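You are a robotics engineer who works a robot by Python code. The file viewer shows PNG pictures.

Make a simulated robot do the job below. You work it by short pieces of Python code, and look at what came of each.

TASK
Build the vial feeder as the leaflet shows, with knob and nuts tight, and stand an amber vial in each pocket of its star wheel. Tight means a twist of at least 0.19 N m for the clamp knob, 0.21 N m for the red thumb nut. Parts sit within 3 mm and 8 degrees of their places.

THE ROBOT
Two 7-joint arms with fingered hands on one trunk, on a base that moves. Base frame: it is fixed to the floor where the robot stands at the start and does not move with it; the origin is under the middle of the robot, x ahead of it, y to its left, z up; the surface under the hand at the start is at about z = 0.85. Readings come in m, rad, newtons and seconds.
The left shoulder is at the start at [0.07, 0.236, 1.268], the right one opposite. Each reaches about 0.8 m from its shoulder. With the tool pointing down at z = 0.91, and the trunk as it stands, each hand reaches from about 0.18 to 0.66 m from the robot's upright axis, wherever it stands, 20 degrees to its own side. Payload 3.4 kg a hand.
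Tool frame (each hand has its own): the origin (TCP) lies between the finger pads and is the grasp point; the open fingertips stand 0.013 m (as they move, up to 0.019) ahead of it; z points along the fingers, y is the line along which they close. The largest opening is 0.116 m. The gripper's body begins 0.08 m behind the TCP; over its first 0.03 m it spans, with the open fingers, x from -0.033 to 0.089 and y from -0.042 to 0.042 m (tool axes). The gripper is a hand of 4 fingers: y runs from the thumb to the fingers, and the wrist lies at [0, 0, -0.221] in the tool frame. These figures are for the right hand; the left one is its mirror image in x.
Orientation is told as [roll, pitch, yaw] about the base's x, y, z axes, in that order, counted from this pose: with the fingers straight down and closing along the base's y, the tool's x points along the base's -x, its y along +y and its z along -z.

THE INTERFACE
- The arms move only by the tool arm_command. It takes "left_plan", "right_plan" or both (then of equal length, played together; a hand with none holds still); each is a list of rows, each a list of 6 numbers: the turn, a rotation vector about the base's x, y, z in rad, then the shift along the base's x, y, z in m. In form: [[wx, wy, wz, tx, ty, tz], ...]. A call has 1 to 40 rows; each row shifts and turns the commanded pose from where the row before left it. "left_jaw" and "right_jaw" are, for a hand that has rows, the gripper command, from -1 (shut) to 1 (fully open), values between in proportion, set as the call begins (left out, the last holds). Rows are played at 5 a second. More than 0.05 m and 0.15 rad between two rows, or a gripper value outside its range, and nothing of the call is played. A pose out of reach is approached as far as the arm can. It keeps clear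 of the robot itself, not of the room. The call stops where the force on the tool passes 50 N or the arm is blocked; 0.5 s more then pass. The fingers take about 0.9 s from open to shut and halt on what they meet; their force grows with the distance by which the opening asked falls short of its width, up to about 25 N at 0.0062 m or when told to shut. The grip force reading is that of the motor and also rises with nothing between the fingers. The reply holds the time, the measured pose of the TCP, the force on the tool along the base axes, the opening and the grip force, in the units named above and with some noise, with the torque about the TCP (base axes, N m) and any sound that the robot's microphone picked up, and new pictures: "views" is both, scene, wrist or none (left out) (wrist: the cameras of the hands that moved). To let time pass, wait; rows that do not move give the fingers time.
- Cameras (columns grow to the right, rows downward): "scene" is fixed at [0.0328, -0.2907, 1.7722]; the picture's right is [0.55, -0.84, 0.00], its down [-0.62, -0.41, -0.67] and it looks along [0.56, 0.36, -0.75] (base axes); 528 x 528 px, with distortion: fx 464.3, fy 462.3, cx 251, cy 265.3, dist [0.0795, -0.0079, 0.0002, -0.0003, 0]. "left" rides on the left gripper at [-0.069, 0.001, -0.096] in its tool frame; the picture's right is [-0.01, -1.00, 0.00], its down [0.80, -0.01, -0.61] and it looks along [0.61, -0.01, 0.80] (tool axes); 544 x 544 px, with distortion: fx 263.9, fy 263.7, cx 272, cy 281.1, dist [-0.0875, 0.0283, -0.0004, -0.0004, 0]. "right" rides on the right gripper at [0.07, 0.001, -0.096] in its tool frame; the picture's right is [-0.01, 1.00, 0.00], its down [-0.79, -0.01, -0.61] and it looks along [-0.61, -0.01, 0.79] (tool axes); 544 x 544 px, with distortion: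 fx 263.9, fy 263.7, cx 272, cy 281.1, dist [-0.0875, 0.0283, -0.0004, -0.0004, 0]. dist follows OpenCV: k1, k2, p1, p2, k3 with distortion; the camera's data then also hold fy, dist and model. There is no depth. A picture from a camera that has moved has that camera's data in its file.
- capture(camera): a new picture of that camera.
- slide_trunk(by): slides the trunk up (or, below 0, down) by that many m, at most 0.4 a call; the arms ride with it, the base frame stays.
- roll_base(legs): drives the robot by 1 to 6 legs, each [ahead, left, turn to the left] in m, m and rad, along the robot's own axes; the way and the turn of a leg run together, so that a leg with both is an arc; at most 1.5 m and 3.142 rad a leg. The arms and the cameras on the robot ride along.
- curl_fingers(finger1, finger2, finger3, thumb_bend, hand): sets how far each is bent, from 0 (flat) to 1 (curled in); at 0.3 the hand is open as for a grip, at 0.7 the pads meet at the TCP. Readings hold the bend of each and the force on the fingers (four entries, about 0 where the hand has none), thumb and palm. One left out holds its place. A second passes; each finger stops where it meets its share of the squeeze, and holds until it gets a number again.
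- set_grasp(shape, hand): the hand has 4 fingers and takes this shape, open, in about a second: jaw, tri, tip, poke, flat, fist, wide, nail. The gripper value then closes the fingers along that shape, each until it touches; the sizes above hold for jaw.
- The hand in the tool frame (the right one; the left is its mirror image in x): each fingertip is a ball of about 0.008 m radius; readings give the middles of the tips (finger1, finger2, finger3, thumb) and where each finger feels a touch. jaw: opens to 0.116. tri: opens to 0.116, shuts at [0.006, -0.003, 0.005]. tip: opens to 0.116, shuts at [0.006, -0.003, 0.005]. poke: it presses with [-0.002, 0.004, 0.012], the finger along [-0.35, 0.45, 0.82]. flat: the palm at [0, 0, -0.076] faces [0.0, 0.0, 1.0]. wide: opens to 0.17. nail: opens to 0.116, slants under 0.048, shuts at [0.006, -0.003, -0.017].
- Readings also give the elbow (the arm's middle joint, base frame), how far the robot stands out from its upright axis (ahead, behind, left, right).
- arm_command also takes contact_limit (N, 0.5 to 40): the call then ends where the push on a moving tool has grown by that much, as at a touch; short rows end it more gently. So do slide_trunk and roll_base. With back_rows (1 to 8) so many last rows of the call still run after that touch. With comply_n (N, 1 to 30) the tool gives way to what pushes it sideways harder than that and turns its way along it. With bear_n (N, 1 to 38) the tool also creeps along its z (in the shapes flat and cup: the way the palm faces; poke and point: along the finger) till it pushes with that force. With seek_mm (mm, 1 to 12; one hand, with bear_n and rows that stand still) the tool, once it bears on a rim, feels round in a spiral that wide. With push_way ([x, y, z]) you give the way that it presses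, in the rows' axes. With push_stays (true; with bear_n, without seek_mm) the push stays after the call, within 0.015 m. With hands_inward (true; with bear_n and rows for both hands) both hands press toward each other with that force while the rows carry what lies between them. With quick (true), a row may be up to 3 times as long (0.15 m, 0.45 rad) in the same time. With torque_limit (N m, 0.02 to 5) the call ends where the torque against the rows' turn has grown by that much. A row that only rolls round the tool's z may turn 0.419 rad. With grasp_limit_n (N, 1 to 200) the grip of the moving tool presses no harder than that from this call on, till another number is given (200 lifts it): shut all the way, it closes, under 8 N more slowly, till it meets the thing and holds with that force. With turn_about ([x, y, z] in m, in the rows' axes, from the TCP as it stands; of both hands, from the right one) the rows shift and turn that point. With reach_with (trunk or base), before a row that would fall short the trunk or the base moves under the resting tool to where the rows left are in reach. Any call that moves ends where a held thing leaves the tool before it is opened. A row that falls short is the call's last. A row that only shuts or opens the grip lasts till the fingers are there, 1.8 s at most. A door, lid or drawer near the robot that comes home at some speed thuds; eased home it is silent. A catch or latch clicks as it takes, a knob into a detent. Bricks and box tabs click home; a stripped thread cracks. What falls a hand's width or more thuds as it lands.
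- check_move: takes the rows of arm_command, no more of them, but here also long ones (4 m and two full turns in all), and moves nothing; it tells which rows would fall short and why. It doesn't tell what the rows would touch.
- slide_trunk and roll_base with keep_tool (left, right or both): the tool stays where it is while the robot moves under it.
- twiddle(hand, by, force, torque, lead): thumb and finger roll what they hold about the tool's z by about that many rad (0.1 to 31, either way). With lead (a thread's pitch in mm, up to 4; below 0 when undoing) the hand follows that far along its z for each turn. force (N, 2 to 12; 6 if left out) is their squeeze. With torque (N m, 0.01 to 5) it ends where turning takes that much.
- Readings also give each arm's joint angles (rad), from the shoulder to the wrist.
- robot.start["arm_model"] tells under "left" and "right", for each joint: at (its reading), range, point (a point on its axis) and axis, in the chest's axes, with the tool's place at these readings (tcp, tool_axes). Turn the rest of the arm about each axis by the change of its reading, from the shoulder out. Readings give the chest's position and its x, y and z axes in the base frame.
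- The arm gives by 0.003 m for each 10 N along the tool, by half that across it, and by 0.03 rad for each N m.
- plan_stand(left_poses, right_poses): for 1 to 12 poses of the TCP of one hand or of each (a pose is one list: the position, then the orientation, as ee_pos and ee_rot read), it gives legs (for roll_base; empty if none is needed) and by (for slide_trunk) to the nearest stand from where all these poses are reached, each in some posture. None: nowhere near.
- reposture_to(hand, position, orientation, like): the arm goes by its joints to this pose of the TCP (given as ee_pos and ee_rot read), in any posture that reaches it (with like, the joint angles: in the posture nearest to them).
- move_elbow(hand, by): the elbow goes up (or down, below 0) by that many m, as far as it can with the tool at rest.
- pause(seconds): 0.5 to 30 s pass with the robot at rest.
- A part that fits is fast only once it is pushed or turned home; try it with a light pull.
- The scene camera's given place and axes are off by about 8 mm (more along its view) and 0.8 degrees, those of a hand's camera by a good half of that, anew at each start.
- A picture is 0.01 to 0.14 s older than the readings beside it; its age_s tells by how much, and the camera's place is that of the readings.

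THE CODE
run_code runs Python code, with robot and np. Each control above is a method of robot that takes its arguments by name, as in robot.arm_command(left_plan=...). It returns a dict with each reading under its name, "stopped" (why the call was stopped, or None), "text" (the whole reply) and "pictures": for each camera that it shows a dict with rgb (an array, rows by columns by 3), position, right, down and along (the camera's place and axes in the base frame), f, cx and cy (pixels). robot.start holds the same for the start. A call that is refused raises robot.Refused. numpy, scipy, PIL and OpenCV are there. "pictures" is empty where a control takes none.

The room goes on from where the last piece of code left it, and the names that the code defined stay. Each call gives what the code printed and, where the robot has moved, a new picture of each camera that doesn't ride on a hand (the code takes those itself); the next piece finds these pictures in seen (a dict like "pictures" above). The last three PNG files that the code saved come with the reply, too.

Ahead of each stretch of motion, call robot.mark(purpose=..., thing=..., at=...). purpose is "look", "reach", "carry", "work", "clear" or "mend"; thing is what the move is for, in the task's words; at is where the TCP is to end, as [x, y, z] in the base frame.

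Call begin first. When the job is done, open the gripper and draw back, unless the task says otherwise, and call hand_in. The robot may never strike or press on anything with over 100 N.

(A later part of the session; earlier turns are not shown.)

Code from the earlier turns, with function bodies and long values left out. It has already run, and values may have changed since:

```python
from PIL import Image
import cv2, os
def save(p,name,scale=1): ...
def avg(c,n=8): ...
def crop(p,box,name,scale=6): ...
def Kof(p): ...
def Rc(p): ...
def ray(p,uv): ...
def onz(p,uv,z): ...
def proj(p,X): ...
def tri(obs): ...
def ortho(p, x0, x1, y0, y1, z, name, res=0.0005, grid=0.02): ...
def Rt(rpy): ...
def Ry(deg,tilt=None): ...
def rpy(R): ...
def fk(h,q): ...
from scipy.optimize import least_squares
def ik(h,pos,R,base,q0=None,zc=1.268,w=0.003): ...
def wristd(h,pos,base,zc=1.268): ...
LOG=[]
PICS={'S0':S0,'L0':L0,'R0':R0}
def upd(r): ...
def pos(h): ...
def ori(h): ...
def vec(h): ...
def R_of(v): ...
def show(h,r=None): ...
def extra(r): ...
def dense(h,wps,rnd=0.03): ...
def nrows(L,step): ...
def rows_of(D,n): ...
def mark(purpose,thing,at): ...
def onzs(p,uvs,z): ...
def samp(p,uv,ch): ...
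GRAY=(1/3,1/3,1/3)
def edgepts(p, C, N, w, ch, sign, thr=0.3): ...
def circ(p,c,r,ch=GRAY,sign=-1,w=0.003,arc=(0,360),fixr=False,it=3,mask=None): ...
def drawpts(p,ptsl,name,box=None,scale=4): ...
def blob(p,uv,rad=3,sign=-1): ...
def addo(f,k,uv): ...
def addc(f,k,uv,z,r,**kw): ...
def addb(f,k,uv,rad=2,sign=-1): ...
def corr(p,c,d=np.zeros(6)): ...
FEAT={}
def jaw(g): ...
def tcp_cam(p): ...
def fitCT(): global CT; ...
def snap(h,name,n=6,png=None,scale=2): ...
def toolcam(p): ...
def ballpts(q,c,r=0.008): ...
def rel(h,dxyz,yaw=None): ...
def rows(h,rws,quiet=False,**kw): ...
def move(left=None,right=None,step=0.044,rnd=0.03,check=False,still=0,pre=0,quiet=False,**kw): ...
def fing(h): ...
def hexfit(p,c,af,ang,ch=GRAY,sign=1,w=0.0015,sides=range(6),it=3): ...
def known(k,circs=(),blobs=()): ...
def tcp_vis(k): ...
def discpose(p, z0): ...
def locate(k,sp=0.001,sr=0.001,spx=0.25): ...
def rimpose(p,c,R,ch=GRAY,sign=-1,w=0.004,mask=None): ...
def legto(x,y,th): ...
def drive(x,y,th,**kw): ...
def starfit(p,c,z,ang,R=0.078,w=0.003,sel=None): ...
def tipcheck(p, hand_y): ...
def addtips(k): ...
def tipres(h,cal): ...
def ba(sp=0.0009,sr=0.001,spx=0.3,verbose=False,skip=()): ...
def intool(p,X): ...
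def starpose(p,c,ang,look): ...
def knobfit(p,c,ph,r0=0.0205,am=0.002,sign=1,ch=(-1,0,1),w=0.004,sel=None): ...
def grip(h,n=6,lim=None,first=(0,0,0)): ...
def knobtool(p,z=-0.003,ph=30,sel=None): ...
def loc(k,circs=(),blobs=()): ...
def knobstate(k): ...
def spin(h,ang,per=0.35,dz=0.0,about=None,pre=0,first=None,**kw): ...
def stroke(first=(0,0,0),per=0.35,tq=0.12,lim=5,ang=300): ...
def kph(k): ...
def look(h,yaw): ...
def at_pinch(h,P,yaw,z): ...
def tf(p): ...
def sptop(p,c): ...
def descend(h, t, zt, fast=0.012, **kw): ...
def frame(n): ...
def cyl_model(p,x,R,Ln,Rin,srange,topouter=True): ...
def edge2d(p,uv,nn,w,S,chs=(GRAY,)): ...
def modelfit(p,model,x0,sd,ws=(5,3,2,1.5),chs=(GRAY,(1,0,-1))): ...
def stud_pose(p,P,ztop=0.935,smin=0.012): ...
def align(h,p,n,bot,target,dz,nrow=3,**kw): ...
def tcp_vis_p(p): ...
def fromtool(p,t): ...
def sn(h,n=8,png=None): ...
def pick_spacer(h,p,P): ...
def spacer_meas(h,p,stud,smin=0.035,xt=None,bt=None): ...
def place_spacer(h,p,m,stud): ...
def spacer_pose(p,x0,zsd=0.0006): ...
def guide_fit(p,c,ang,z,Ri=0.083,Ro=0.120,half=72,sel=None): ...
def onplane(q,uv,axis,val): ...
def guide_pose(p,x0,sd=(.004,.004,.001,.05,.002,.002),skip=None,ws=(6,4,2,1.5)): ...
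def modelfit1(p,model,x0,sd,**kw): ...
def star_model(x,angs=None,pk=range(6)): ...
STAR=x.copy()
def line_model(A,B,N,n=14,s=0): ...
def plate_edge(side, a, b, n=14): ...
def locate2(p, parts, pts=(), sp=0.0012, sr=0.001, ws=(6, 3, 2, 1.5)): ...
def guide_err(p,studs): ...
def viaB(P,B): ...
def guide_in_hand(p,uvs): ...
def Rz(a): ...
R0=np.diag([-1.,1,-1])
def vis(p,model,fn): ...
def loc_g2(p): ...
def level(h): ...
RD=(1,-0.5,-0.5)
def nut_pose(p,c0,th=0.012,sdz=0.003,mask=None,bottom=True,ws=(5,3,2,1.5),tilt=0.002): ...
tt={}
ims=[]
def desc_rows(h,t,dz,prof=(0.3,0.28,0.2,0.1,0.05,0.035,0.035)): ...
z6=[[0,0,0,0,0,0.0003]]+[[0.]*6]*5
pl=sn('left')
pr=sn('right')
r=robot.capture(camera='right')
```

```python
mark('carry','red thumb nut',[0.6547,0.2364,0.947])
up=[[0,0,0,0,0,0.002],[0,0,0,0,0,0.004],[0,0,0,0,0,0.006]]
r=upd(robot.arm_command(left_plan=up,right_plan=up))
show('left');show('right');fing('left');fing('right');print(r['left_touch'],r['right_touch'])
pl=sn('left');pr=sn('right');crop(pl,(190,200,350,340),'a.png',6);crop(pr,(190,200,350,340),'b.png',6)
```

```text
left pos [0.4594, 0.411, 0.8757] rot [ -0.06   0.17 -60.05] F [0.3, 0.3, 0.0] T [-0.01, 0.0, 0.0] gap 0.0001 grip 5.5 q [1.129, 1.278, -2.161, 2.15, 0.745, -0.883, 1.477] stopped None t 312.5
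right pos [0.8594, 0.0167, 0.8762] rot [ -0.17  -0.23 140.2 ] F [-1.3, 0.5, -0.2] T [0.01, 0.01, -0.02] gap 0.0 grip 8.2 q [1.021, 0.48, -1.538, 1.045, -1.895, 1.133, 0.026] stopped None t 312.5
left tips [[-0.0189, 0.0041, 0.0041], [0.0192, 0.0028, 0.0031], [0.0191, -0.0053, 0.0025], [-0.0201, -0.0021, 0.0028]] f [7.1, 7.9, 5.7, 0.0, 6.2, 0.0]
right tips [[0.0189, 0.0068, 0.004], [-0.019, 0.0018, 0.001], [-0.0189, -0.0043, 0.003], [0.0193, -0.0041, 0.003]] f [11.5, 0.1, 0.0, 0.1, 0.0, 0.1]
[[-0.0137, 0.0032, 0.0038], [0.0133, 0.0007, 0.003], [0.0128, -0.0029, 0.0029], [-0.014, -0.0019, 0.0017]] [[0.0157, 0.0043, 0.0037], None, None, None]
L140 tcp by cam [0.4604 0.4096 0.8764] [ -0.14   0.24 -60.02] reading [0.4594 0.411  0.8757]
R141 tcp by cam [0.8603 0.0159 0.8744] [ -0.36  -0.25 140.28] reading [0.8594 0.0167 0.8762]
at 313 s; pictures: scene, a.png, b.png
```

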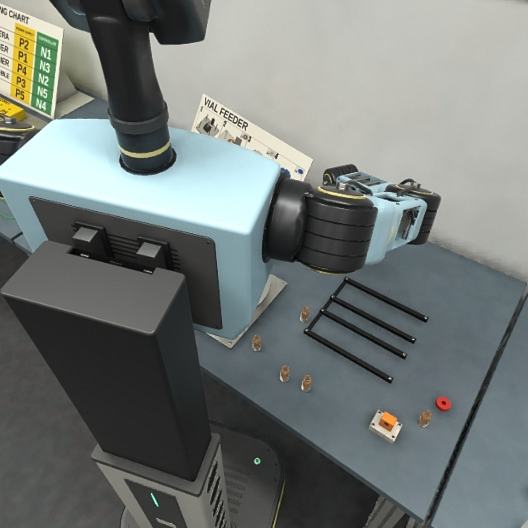

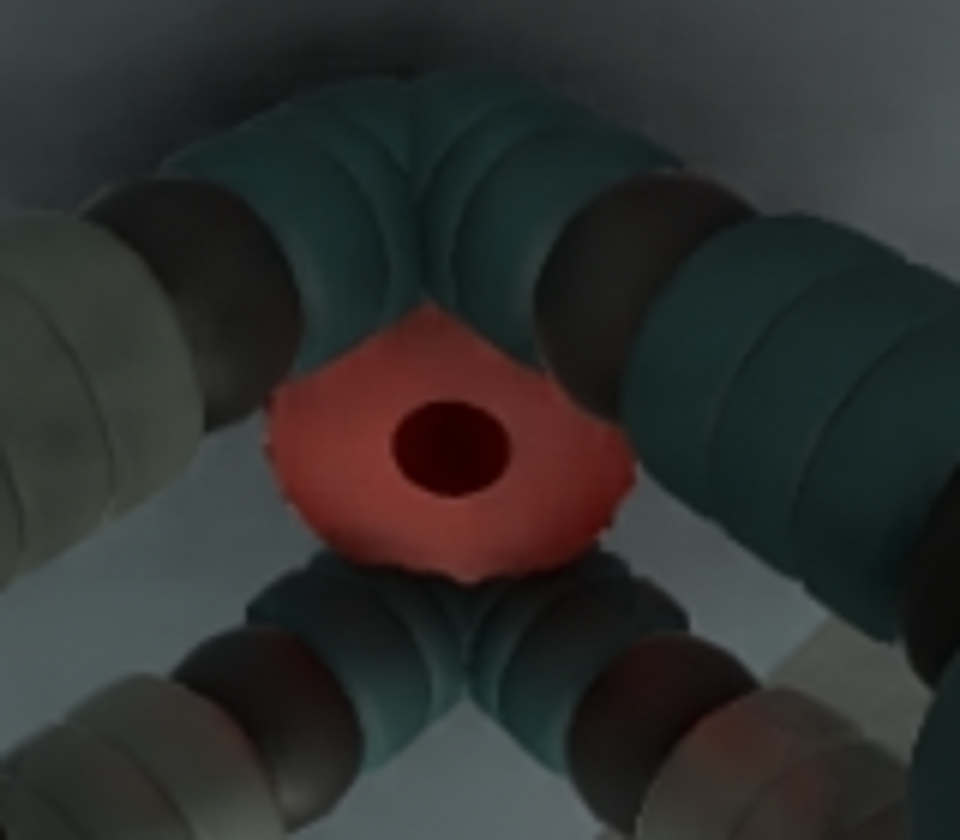

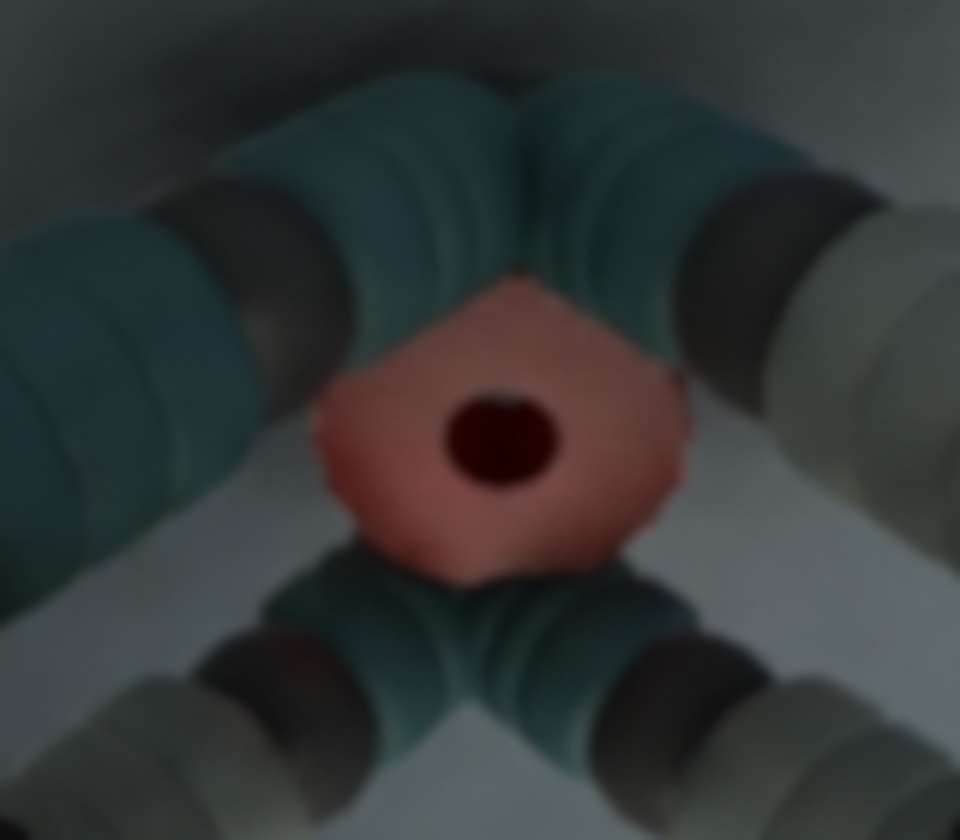

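```python
def hole_ell(p,uv):
    # ellipse of the nut's bore in pixels
    uv=np.array(uv,float);ax=np.array([9.7,7.9])
    for k in range(3):
        t=np.radians(np.arange(0,360,10));e=np.c_[np.cos(t),np.sin(t)];P=uv+e*ax;nn=e/ax;nn/=np.linalg.norm(nn,axis=1)[:,None]
        E,ok=edge2d(p,P,nn,3,np.ones(len(t)),(RD,));el=cv2.fitEllipse(E[ok].astype('f4'));uv=np.array(el[0])
        s=least_squares(lambda a:np.linalg.norm((E[ok]-uv)/a,axis=1)-1,ax);ax=s.x
    return uv,ax,el[2]
for k,uv in [('L136',(265.3,273)),('L138',(264.7,275.3)),('L140',(264.7,274.3)),('R137',(272,273.5)),('R139',(274.2,273)),('R141',(273.3,273))]:
    u,ax,an=hole_ell(PICS[k],uv);q=PICS[k];t0,R_=tcp_vis_p(q)
    print(k,u,ax,'view angle %.1f'%np.degrees(np.arccos(ax[1]/ax[0])),round(an,1),intool(q,onz(q,u,t0[2]+0.0006)))
```

```text
L136 [264.8553 272.9304] [9.5846 7.7673] view angle 35.9 91.5 [ 0.0004 -0.0004 -0.0006]
L138 [264.2598 275.1933] [9.3077 7.8775] view angle 32.2 98.7 [ 0.0016 -0.0001 -0.0006]
L140 [264.7823 274.2858] [9.586  7.8391] view angle 35.1 96.5 [ 0.0011 -0.0003 -0.0006]
R137 [271.5549 273.3121] [9.8103 7.7348] view angle 38.0 89.7 [-0.0006 -0.0001 -0.0006]
R139 [274.3311 272.6103] [10.5038  8.9412] view angle 31.7 91.1 [-0.0003  0.0012 -0.0006]
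R141 [272.9081 272.4885] [10.1344  8.479 ] view angle 33.2 95.0 [-0.0002  0.0006 -0.0006]
at 313 s; pictures: none, as the robot has not moved
```

```python
def hole_ell(p,uv,ch=(1,0.5,0.5)):
    uv=np.array(uv,float);ax=np.array([9.7,7.9])
    for k in range(3):
        t=np.radians(np.arange(0,360,6));e=np.c_[np.cos(t),np.sin(t)];P=uv+e*ax;nn=e/ax;nn/=np.linalg.norm(nn,axis=1)[:,None]
        E,ok=edge2d(p,P,nn,3,np.ones(len(t)),(ch,))
        s=least_squares(lambda a:(np.linalg.norm((E[ok]-a[:2])/a[2:],axis=1)-1)*9,np.r_[uv,ax],loss='cauchy',f_scale=0.15);uv=s.x[:2];ax=s.x[2:]
    return uv,ax,cv2.fitEllipse(E[ok].astype('f4'))[2]
for k,uv in [('L136',(265.3,273)),('L138',(264.7,275.3)),('L140',(264.7,274.3)),('R137',(272,273.5)),('R139',(274.2,273)),('R141',(273.3,273))]:
    u,ax,an=hole_ell(PICS[k],uv);q=PICS[k];t0,R_=tcp_vis_p(q)
    print(k,u,ax,'view angle %.1f'%np.degrees(np.arccos(ax[1]/ax[0])),round(an,1),intool(q,onz(q,u,t0[2]+0.0006)))
ims=[np.array(Image.fromarray(np.clip(PICS[k]['rgb'].astype(float)*1.8,0,255).astype('u1')).crop((u-40,v-45,u+40,v+35)).resize((480,480),Image.BICUBIC)) for k,u,v in [('L136',265,273),('L138',265,273),('L140',265,273),('R137',272,273),('R139',272,273),('R141',272,273)]]
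Image.fromarray(np.vstack([np.hstack(ims[:3]),np.hstack(ims[3:])])).save('a.png')
```

```text
L136 [264.8913 272.916 ] [9.8283 7.8026] view angle 37.4 92.0 [ 0.0004 -0.0004 -0.0006]
L138 [264.3982 275.079 ] [9.9045 7.931 ] view angle 36.8 94.5 [ 0.0016 -0.0002 -0.0006]
L140 [264.7185 274.3094] [9.8578 7.9284] view angle 36.5 96.2 [ 0.0011 -0.0003 -0.0006]
Traceback (most recent call last):
  File "code112", line 9, in <module>
    u,ax,an=hole_ell(PICS[k],uv);q=PICS[k];t0,R_=tcp_vis_p(q)
            ~~~~~~~~^^^^^^^^^^^^
  File "code112", line 7, in hole_ell
    return uv,ax,cv2.fitEllipse(E[ok].astype('f4'))[2]
                 ~~~~~~~~~~~~~~^^^^^^^^^^^^^^^^^^^^
cv2.error: OpenCV(4.12.0) /io/opencv/modules/imgproc/src/shapedescr.cpp:361: error: (-201:Incorrect size of input array) There should be at least 5 points to fit the ellipse in function 'fitEllipseNoDirect'
at 313 s; pictures: none, as the robot has not moved
```

```python
for k,uv in [('R137',(272,273.5)),('R139',(274.2,273)),('R141',(273.3,273))]:
    try:
        u,ax,an=hole_ell(PICS[k],uv,(1,0,0));q=PICS[k];t0,R_=tcp_vis_p(q)
        print(k,u,ax,'view angle %.1f'%np.degrees(np.arccos(ax[1]/ax[0])),round(an,1),intool(q,onz(q,u,t0[2]+0.0006)))
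    except Exception as e: print(k,'fail')
ims=[np.array(Image.fromarray(np.clip(PICS[k]['rgb'].astype(float)*1.8,0,255).astype('u1')).crop((u-40,v-45,u+40,v+35)).resize((480,480),Image.BICUBIC)) for k,u,v in [('L136',265,273),('L138',265,273),('L140',265,273),('R137',272,273),('R139',272,273),('R141',272,273)]]
Image.fromarray(np.vstack([np.hstack(ims[:3]),np.hstack(ims[3:])])).save('a.png')
```

```text
R137 fail
R139 [274.1396 272.9806] [9.3531 7.8962] view angle 32.4 90.7 [-0.0005  0.0011 -0.0006]
R141 [273.1429 272.9325] [9.4176 7.7673] view angle 34.4 91.9 [-0.0004  0.0007 -0.0006]
at 313 s; pictures: a.png
```

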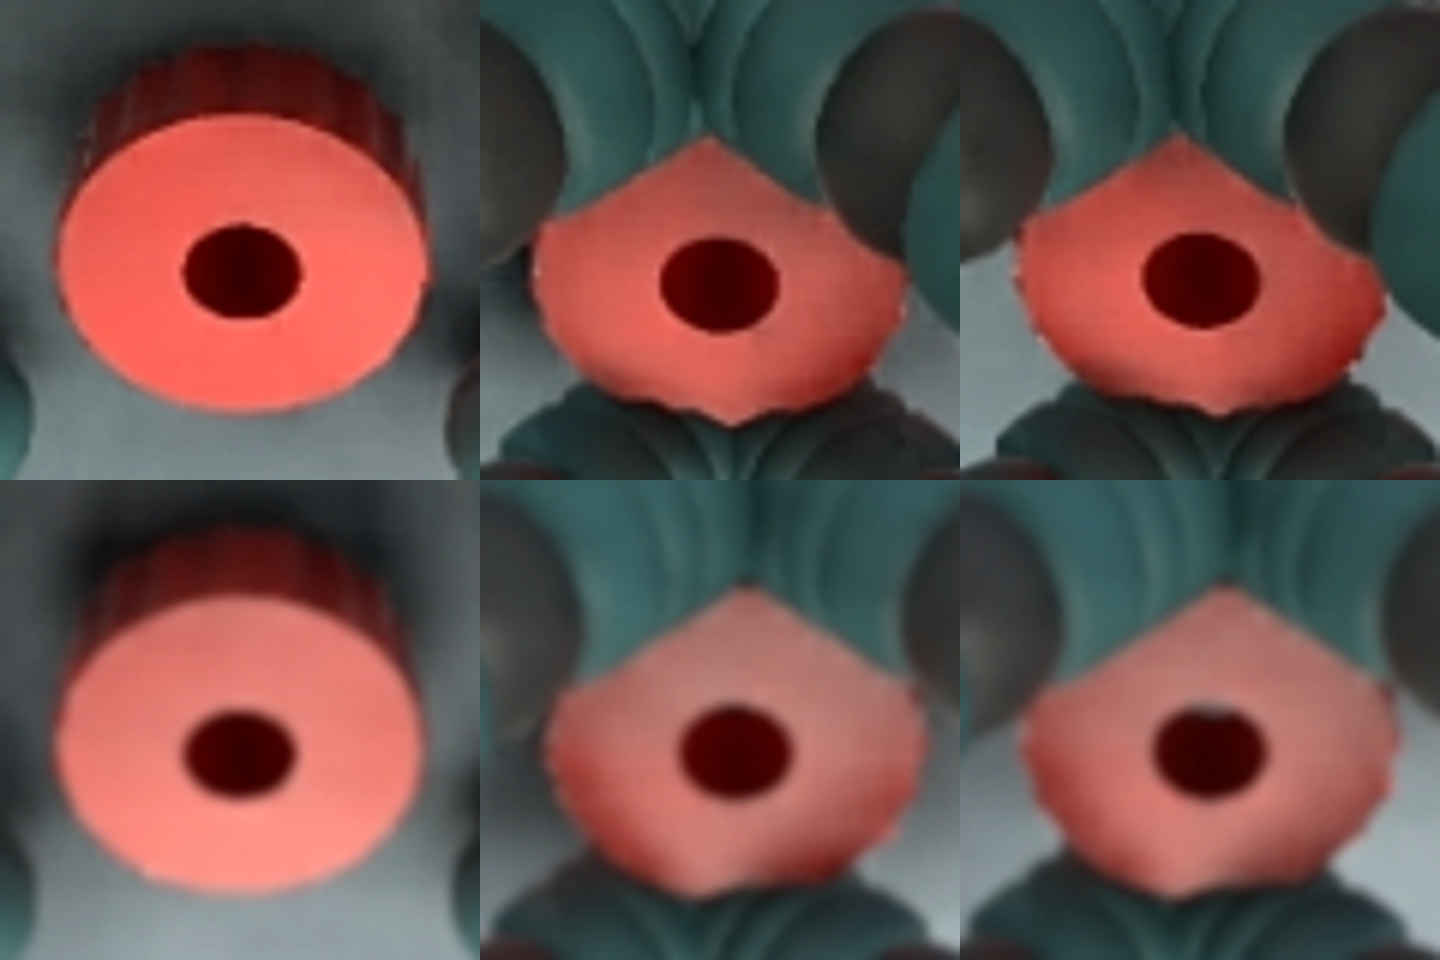

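```python
seen_=set()
for l in LOG:
    for h in ['left','right']:
        if h+'_ee_pos' not in l: continue
        P=np.array(l[h+'_ee_pos']);b=l.get('robot x, y, heading')
        if b is None or abs(b[0]-0.3)>0.01 or P[2]>0.99: continue
        for n in ['stFL','stNL','stFR','stNR','shaft']:
            if np.linalg.norm(P[:2]-FEAT[n][:2])<0.025:
                y=np.degrees(l[h+'_ee_rot'][2]);j=np.degrees(l[h+'_joint angles'][6]);c=((j-y) if h=='left' else (j+y))%360
                key=(h,n,round(c/5))
                if key not in seen_: seen_.add(key);print(h,n,P,round(y),round(j),round(c))
```

```text
right shaft [0.5767 0.1641 0.9849] 58 149 207
left shaft [0.5761 0.1612 0.9764] -15 152 167
left shaft [0.5747 0.1621 0.9627] 45 -143 172
left shaft [0.5741 0.1623 0.9583] 53 -134 173
left stFL [0.6666 0.2515 0.9127] -137 10 147
at 313 s; pictures: none, as the robot has not moved
```

```python
S=FEAT['stFL'];nt=np.array([0.0011,-0.0003,-0.0006])
T=S-Rz(10)@R0@nt
mark('carry','red thumb nut',[T[0],T[1],0.944])
move(left=[[0.475,0.40,0.94,-52],[0.60,0.285,0.975,0],[T[0],T[1],0.97,10],[T[0],T[1],0.953,10]],still=1)
p=sn('left',png='a.png');fing('left')
```

```text
left pos [0.6569, 0.2375, 0.9556] rot [-0.17 -0.23  9.8 ] F [0.9, 0.1, -0.7] T [-0.01, -0.02, 0.0] gap 0.0001 grip 5.9 q [1.169, 0.529, -1.724, 1.796, 1.136, -1.312, 2.82] stopped None t 316.0
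  > left joints allow a turn about the tool's z of: [5.934, -0.175]
L142 tcp by cam [0.6587 0.2358 0.9544] [-0.25 -0.15  9.83] reading [0.6569 0.2375 0.9556]
left tips [[-0.0191, 0.0057, 0.0049], [0.0193, 0.0005, 0.0031], [0.0193, -0.006, 0.0037], [-0.0198, -0.0017, 0.004]] f [0.1, 6.0, 4.5, 0.0, 0.0, 0.0]
at 316 s; pictures: scene, a.png
```

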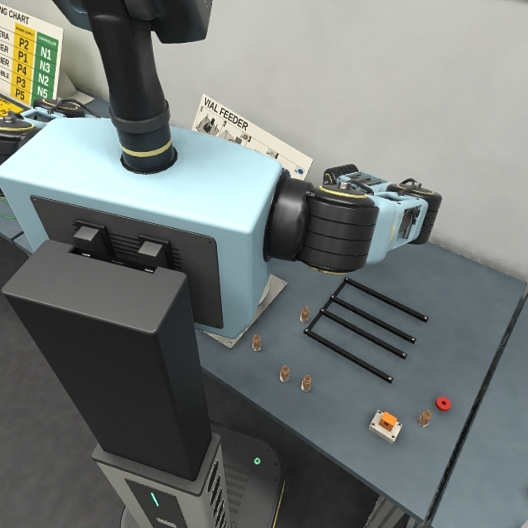

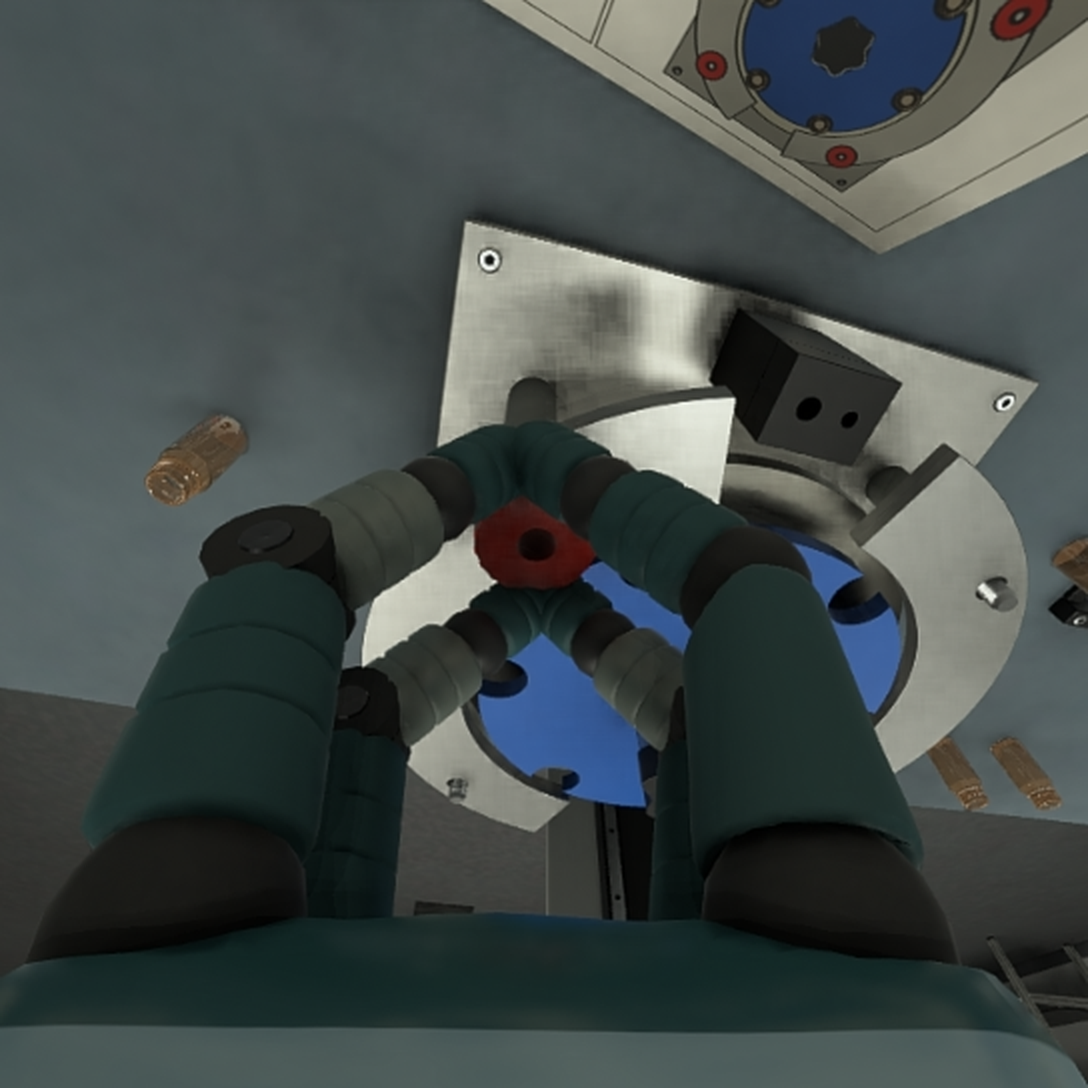

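```python
def loc_pts(p,names,parts=(),rad={}):
    pts=[]
    for n in names:
        if isinstance(n,tuple): pts.append((FEAT[n[0]],np.array(n[1],float)));continue
        uv=proj(p,FEAT[n])[0];d=np.linalg.norm(FEAT[n]-p['position'])
        r={'sc':0.0022,'ph':0.0035,'rk':0.0018,'nu':0.004}[n[:2]]*264/d
        if n=='phB': r*=1.35
        # nearest dark blob
        best=None
        for du in range(-4,5,2):
            for dv in range(-4,5,2):
                q=uv+[du,dv];g=np.mgrid[-1:1.1:.5,-1:1.1:.5].reshape(2,-1).T*r*0.4;t=np.linspace(0,6.28,16,endpoint=False);rg=np.c_[np.cos(t),np.sin(t)]*r*1.15
                s=np.percentile(samp(p,q+rg,GRAY),25)-samp(p,q+g,GRAY).mean()
                if best is None or s>best[0]: best=(s,q)
        pts.append((FEAT[n],blob(p,best[1],rad=r*1.15)))
    E=locate2(p,parts,pts);return E,np.array([u for X,u in pts])
E,U=loc_pts(p,['scFL','scFR','phB','phS'],[(plate_edge('F',-0.10,0.10),GRAY),(plate_edge('L',0.06,0.11),GRAY)])
u,ax,an=hole_ell(p,(267.8,271.7),(1,0,0));t0,R_=tcp_vis_p(p);N=onz(p,u,t0[2]+0.0006);print(u,ax,np.degrees(np.arccos(ax[1]/ax[0])),an,intool(p,N),'err',S-N)
drawpts(p,[E,U,proj(p,[FEAT[n] for n in ['stFR','stNL','stFL']]),proj(p,star_model(STAR)[0])],'a.png',box=(180,90,544,420),scale=3)
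crop(p,(228,232,308,312),'b.png',10)
```

```text
locate2 [-0.06  0.63  0.88  0.7  -0.65 -1.55] n 27 res 0.06 [ 0.7  1.6 -0.5 -0.1 -0.   0.7  0.   0.6] tcp [0.6586 0.2366 0.9552]
[268.0233 271.9198] [9.2284 8.1901] 27.4404741977897 84.27066040039062 [-0.0002 -0.0018 -0.0006] err [-0.0045  0.0015 -0.021 ]
at 316 s; pictures: a.png, b.png
```

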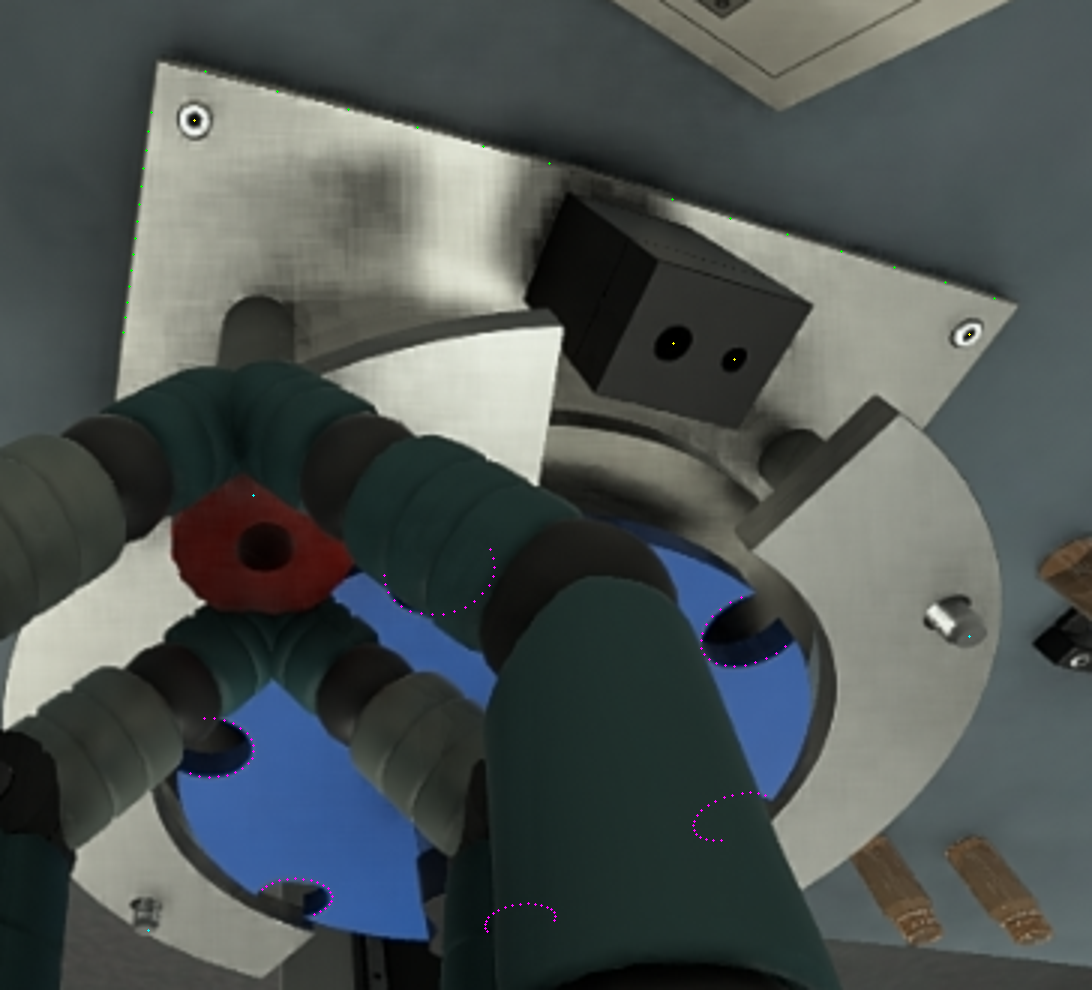

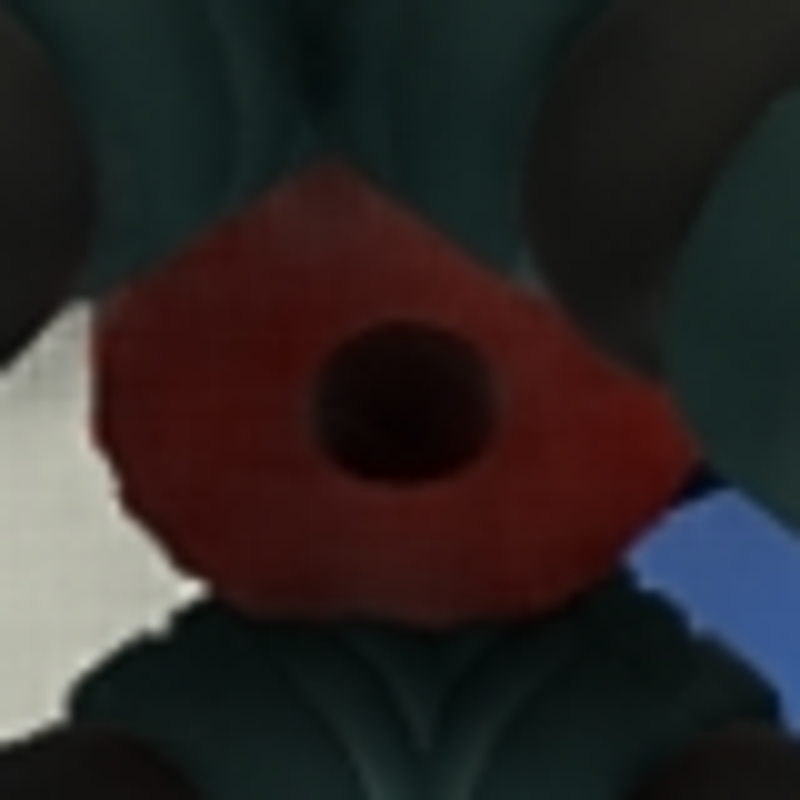

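```python
def avgf(h,n):
    return np.mean([robot.capture(camera=h)['pictures'][h]['rgb'].astype(float) for i in range(n)],0)
A=avgf('left',30)
c=A[232:312,228:308];c=np.clip((c/120.)**0.7*255,0,255).astype('u1')
Image.fromarray(c).resize((960,960),Image.BICUBIC).save('a.png')
print(np.round(A[260:284,268]).astype(int).tolist());print(np.round(A[272,255:282]).astype(int).tolist())
B=PICS['L140']['rgb'];print(B[262:286,265].tolist());print(B[274,252:279].tolist())
```

```text
[[67, 23, 19], [66, 22, 19], [66, 23, 20], [63, 26, 23], [38, 12, 9], [26, 9, 7], [22, 10, 8], [19, 9, 7], [17, 8, 6], [15, 6, 5], [14, 6, 4], [13, 5, 4], [12, 5, 4], [10, 3, 2], [10, 3, 3], [9, 2, 2], [10, 3, 2], [12, 4, 3], [14, 3, 2], [20, 1, 0], [41, 11, 9], [64, 25, 21], [66, 21, 18], [65, 20, 16]]
[[58, 16, 13], [57, 17, 14], [56, 21, 18], [51, 26, 23], [35, 20, 18], [22, 13, 12], [18, 10, 9], [16, 9, 8], [15, 7, 6], [13, 6, 5], [13, 5, 4], [12, 5, 4], [12, 4, 4], [12, 5, 4], [12, 5, 3], [12, 5, 4], [14, 5, 4], [16, 6, 5], [19, 7, 6], [21, 8, 6], [25, 10, 9], [31, 14, 12], [45, 21, 19], [61, 27, 24], [66, 23, 19], [70, 21, 18], [71, 20, 17]]
[[98, 41, 37], [99, 41, 37], [99, 41, 37], [98, 43, 39], [86, 37, 34], [44, 2, 0], [37, 0, 0], [34, 0, 0], [34, 1, 1], [33, 0, 0], [33, 1, 0], [33, 0, 0], [33, 0, 0], [34, 1, 1], [34, 1, 0], [34, 1, 0], [35, 0, 0], [37, 0, 0], [40, 1, 0], [40, 0, 0], [56, 6, 3], [119, 60, 55], [120, 55, 49], [120, 52, 47]]
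[[126, 54, 48], [126, 55, 50], [126, 59, 54], [83, 24, 21], [53, 1, 0], [48, 2, 1], [45, 2, 1], [43, 2, 1], [41, 2, 1], [39, 1, 1], [36, 1, 0], [34, 0, 0], [33, 0, 0], [33, 0, 0], [33, 0, 0], [34, 0, 0], [35, 1, 0], [37, 0, 0], [40, 1, 1], [43, 1, 1], [44, 1, 0], [47, 1, 0], [56, 9, 6], [84, 34, 30], [98, 45, 41], [99, 45, 40], [101, 45, 41]]
at 316 s; pictures: a.png
```

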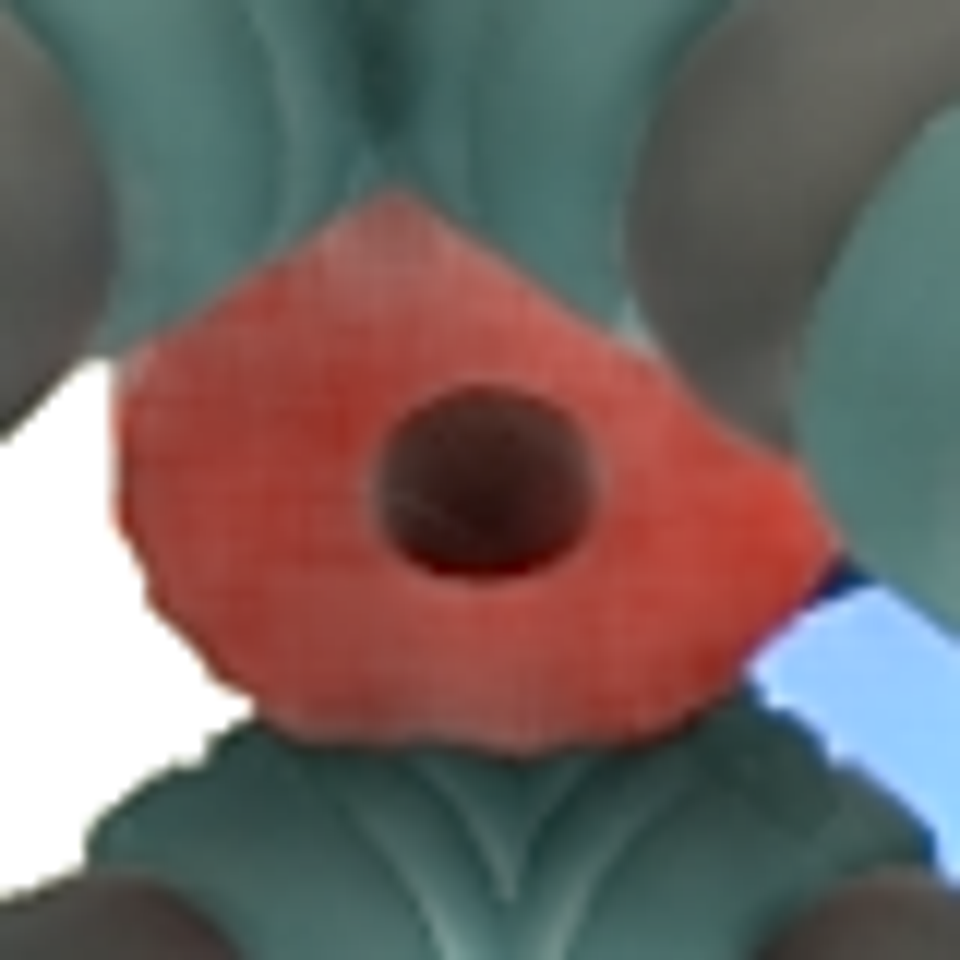

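```python
r=rows('left',[[-0.002,0.0012,-0.002],[-0.0005,0.0003,-0.001]])
def nut_err(h,stud,names,parts,uv0,png='a.png'):
    global p
    p=sn(h,n=12);E,U=loc_pts(p,names,parts)
    u,ax,an=hole_ell(p,uv0,(1,0,0));t0,R_=tcp_vis_p(p);N=onz(p,u,t0[2]+0.0006)
    print('hole',u,ax,'view %.1f'%np.degrees(np.arccos(min(1,ax[1]/ax[0]))),round(an),intool(p,N),'err',FEAT[stud]-N)
    drawpts(p,[E,U,[u]],png,scale=2);return FEAT[stud]-N
partsFL=[(plate_edge('F',-0.10,0.10),GRAY),(plate_edge('L',0.06,0.11),GRAY)]
e=nut_err('left','stFL',['scFL','scFR','phB','phS'],partsFL,(268,272));fing('left')
```

```text
left pos [0.6552, 0.2382, 0.9509] rot [-0.17 -0.11  9.8 ] F [-0.1, 0.5, 0.8] T [0.01, -0.01, -0.01] gap 0.0001 grip 5.7 q [1.162, 0.531, -1.728, 1.794, 1.129, -1.304, 2.817] stopped None t 317.0
  > left joints allow a turn about the tool's z of: [5.934, -0.175]
L143 tcp by cam [0.6562 0.2388 0.9506] [-0.22 -0.24  9.89] reading [0.6552 0.2382 0.9509]
locate2 [ 1.04 -0.86  1.24  0.51 -0.64 -1.82] n 27 res 0.08 [ 0.8  1.2 -0.4 -0.1  0.   0.3  0.   0.2] tcp [0.6573 0.2381 0.9518]
hole [268.6814 271.8177] [9.0045 8.0671] view 26.4 80 [-0.0003 -0.0021 -0.0006] err [-0.0032  0.0003 -0.0175]
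left tips [[-0.0183, 0.0058, 0.0041], [0.0193, 0.0005, 0.0031], [0.0193, -0.006, 0.0037], [-0.02, -0.0033, 0.0048]] f [0.0, 5.5, 3.7, 0.0, 0.1, 0.1]
at 317 s; pictures: scene, a.png
```

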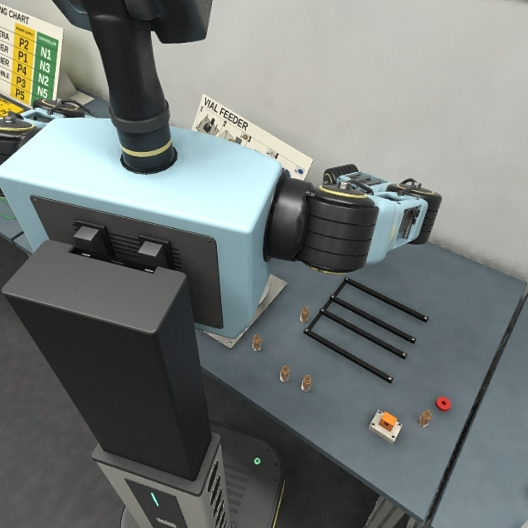

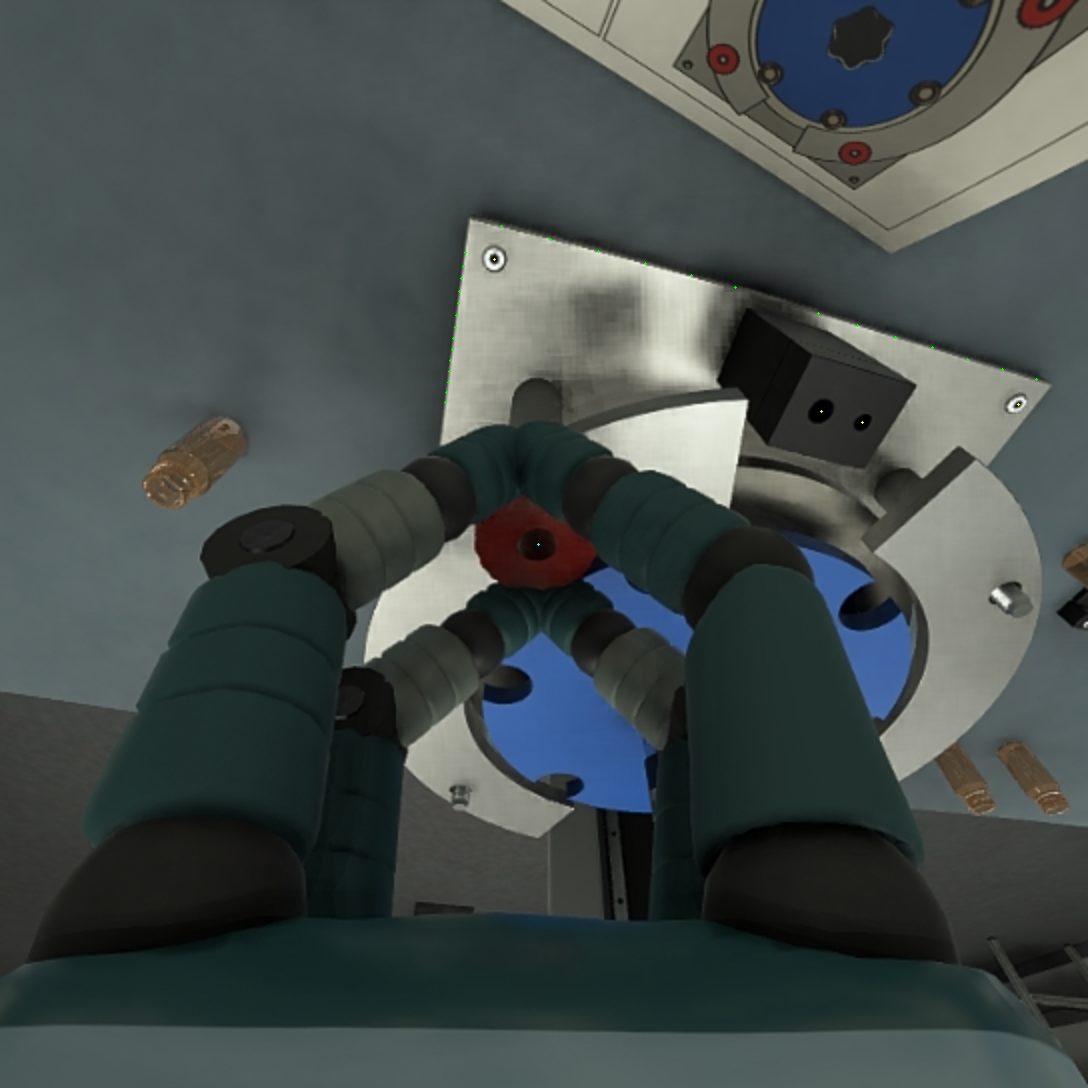

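```python
r=rows('left',[[-0.0029,0.0003,-0.001],[0,0,-0.0015],[0,0,-0.002],[0,0,-0.002],[0,0,-0.0015]],contact_limit=1.8)
e=nut_err('left','stFL',['scFL','scFR','phB','phS'],partsFL,(268,272));fing('left');crop(p,(228,232,308,312),'b.png',10)
```

```text
left pos [0.6532, 0.2384, 0.9445] rot [-0.17 -0.23  9.8 ] F [0.2, -0.9, -1.2] T [-0.01, -0.05, 0.0] gap 0.0001 grip 5.3 q [1.15, 0.536, -1.733, 1.794, 1.114, -1.297, 2.82] stopped stopped in row 5 (left hand): the force on the tool changed by as much as was asked; the commanded pose now lies on the row's line, as far along as the tool got t 318.6
  > left joints allow a turn about the tool's z of: [5.934, -0.175]
  > stopped in row 5 (left hand): the force on the tool changed by as much as was asked; the commanded pose now lies on the row's line, as far along as the tool got
L144 tcp by cam [0.6548 0.2382 0.9454] [-0.16 -0.24  9.83] reading [0.6532 0.2384 0.9445]
locate2 [-0.29  0.06  0.21  0.25 -0.93 -2.37] n 27 res 0.07 [ 0.9  1.6 -0.3  0.  -0.1  0.6 -0.   0.4] tcp [0.6546 0.2384 0.9456]
hole [268.3057 272.2085] [8.9944 8.0497] view 26.5 94 [-0.0001 -0.0019 -0.0006] err [-0.0003 -0.0001 -0.0113]
left tips [[-0.0196, 0.0061, 0.0047], [0.0189, 0.0012, 0.0027], [0.0193, -0.006, 0.0037], [-0.02, -0.0033, 0.0048]] f [0.0, 5.1, 4.4, 0.0, 0.1, 0.0]
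at 319 s; pictures: scene, a.png, b.png
```

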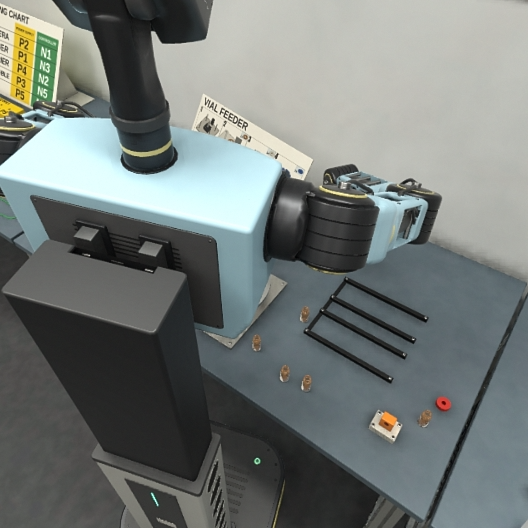

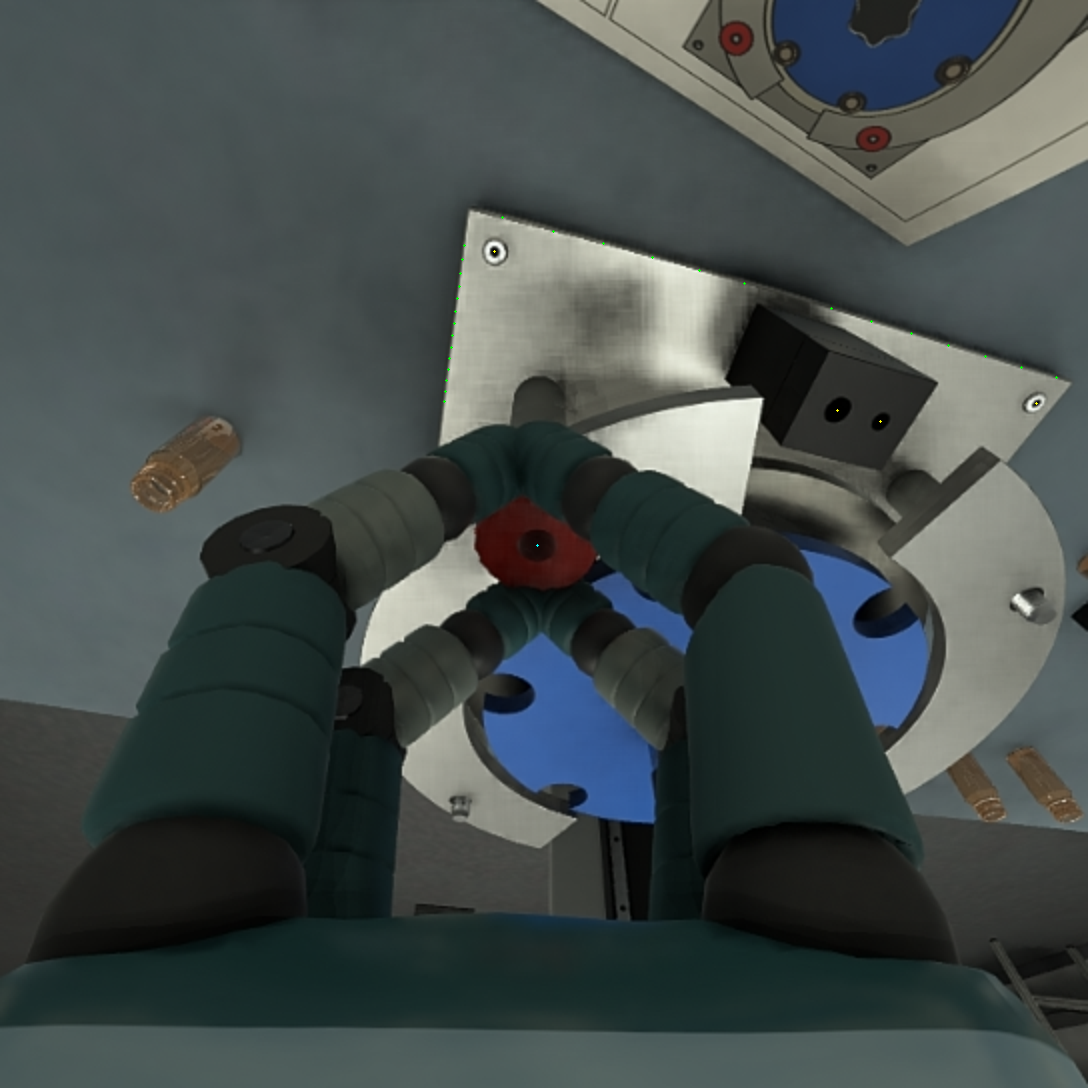

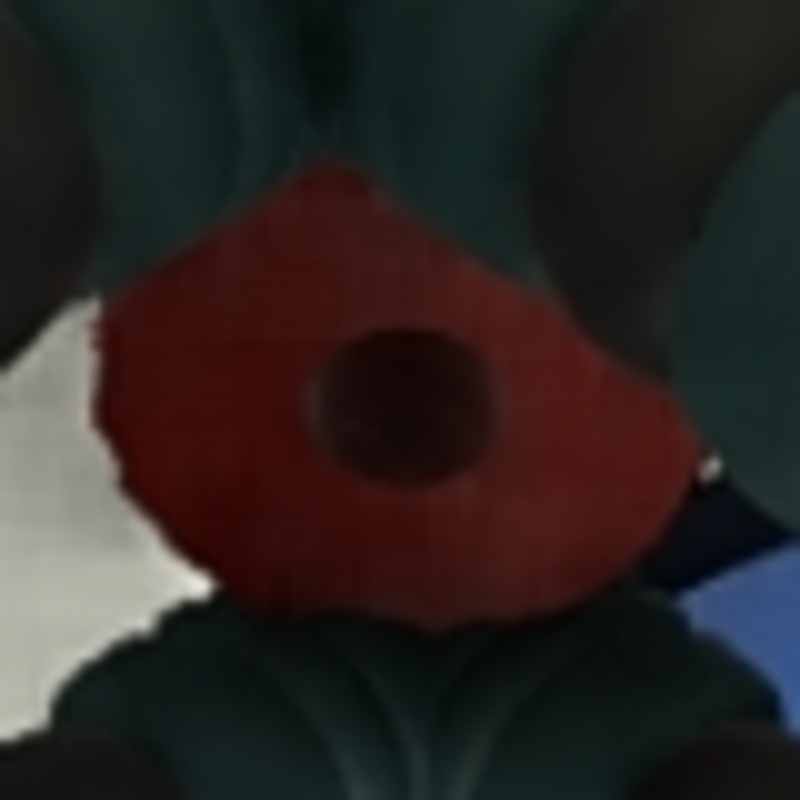

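```python
mark('work','red thumb nut',[0.6547,0.2364,0.94])
t0,R_=tcp_vis_p(p);ab=np.r_[(FEAT['stFL']-t0)[:2],0];print(ab)
r=spin('left',-np.radians(315),per=0.33,about=ab,pre=2,bear_n=3,torque_limit=0.12);fing('left')
p=sn('left',n=12,png='a.png')
```

```text
[ 0.0001 -0.002   0.    ]
left pos [0.6524, 0.2373, 0.9428] rot [ 0.46  0.   55.  ] F [0.5, -0.6, -0.4] T [0.0, -0.05, 0.07] gap 0.0001 grip 6.9 q [1.464, 0.421, -2.096, 1.782, 1.33, -1.047, -2.574] stopped None t 323.1
  > left joints allow a turn about the tool's z of: [0.349, -6.283]
  turned -314.8
left tips [[-0.0196, 0.0061, 0.0047], [0.0193, -0.0001, 0.0014], [0.0187, -0.0075, 0.0049], [-0.0203, -0.002, 0.0043]] f [0.0, 5.1, 4.6, 0.0, 0.1, 0.1]
L145 tcp by cam [0.6524 0.2378 0.9451] [ 0.37 -0.02 55.1 ] reading [0.6524 0.2373 0.9428]
at 323 s; pictures: scene, a.png
```

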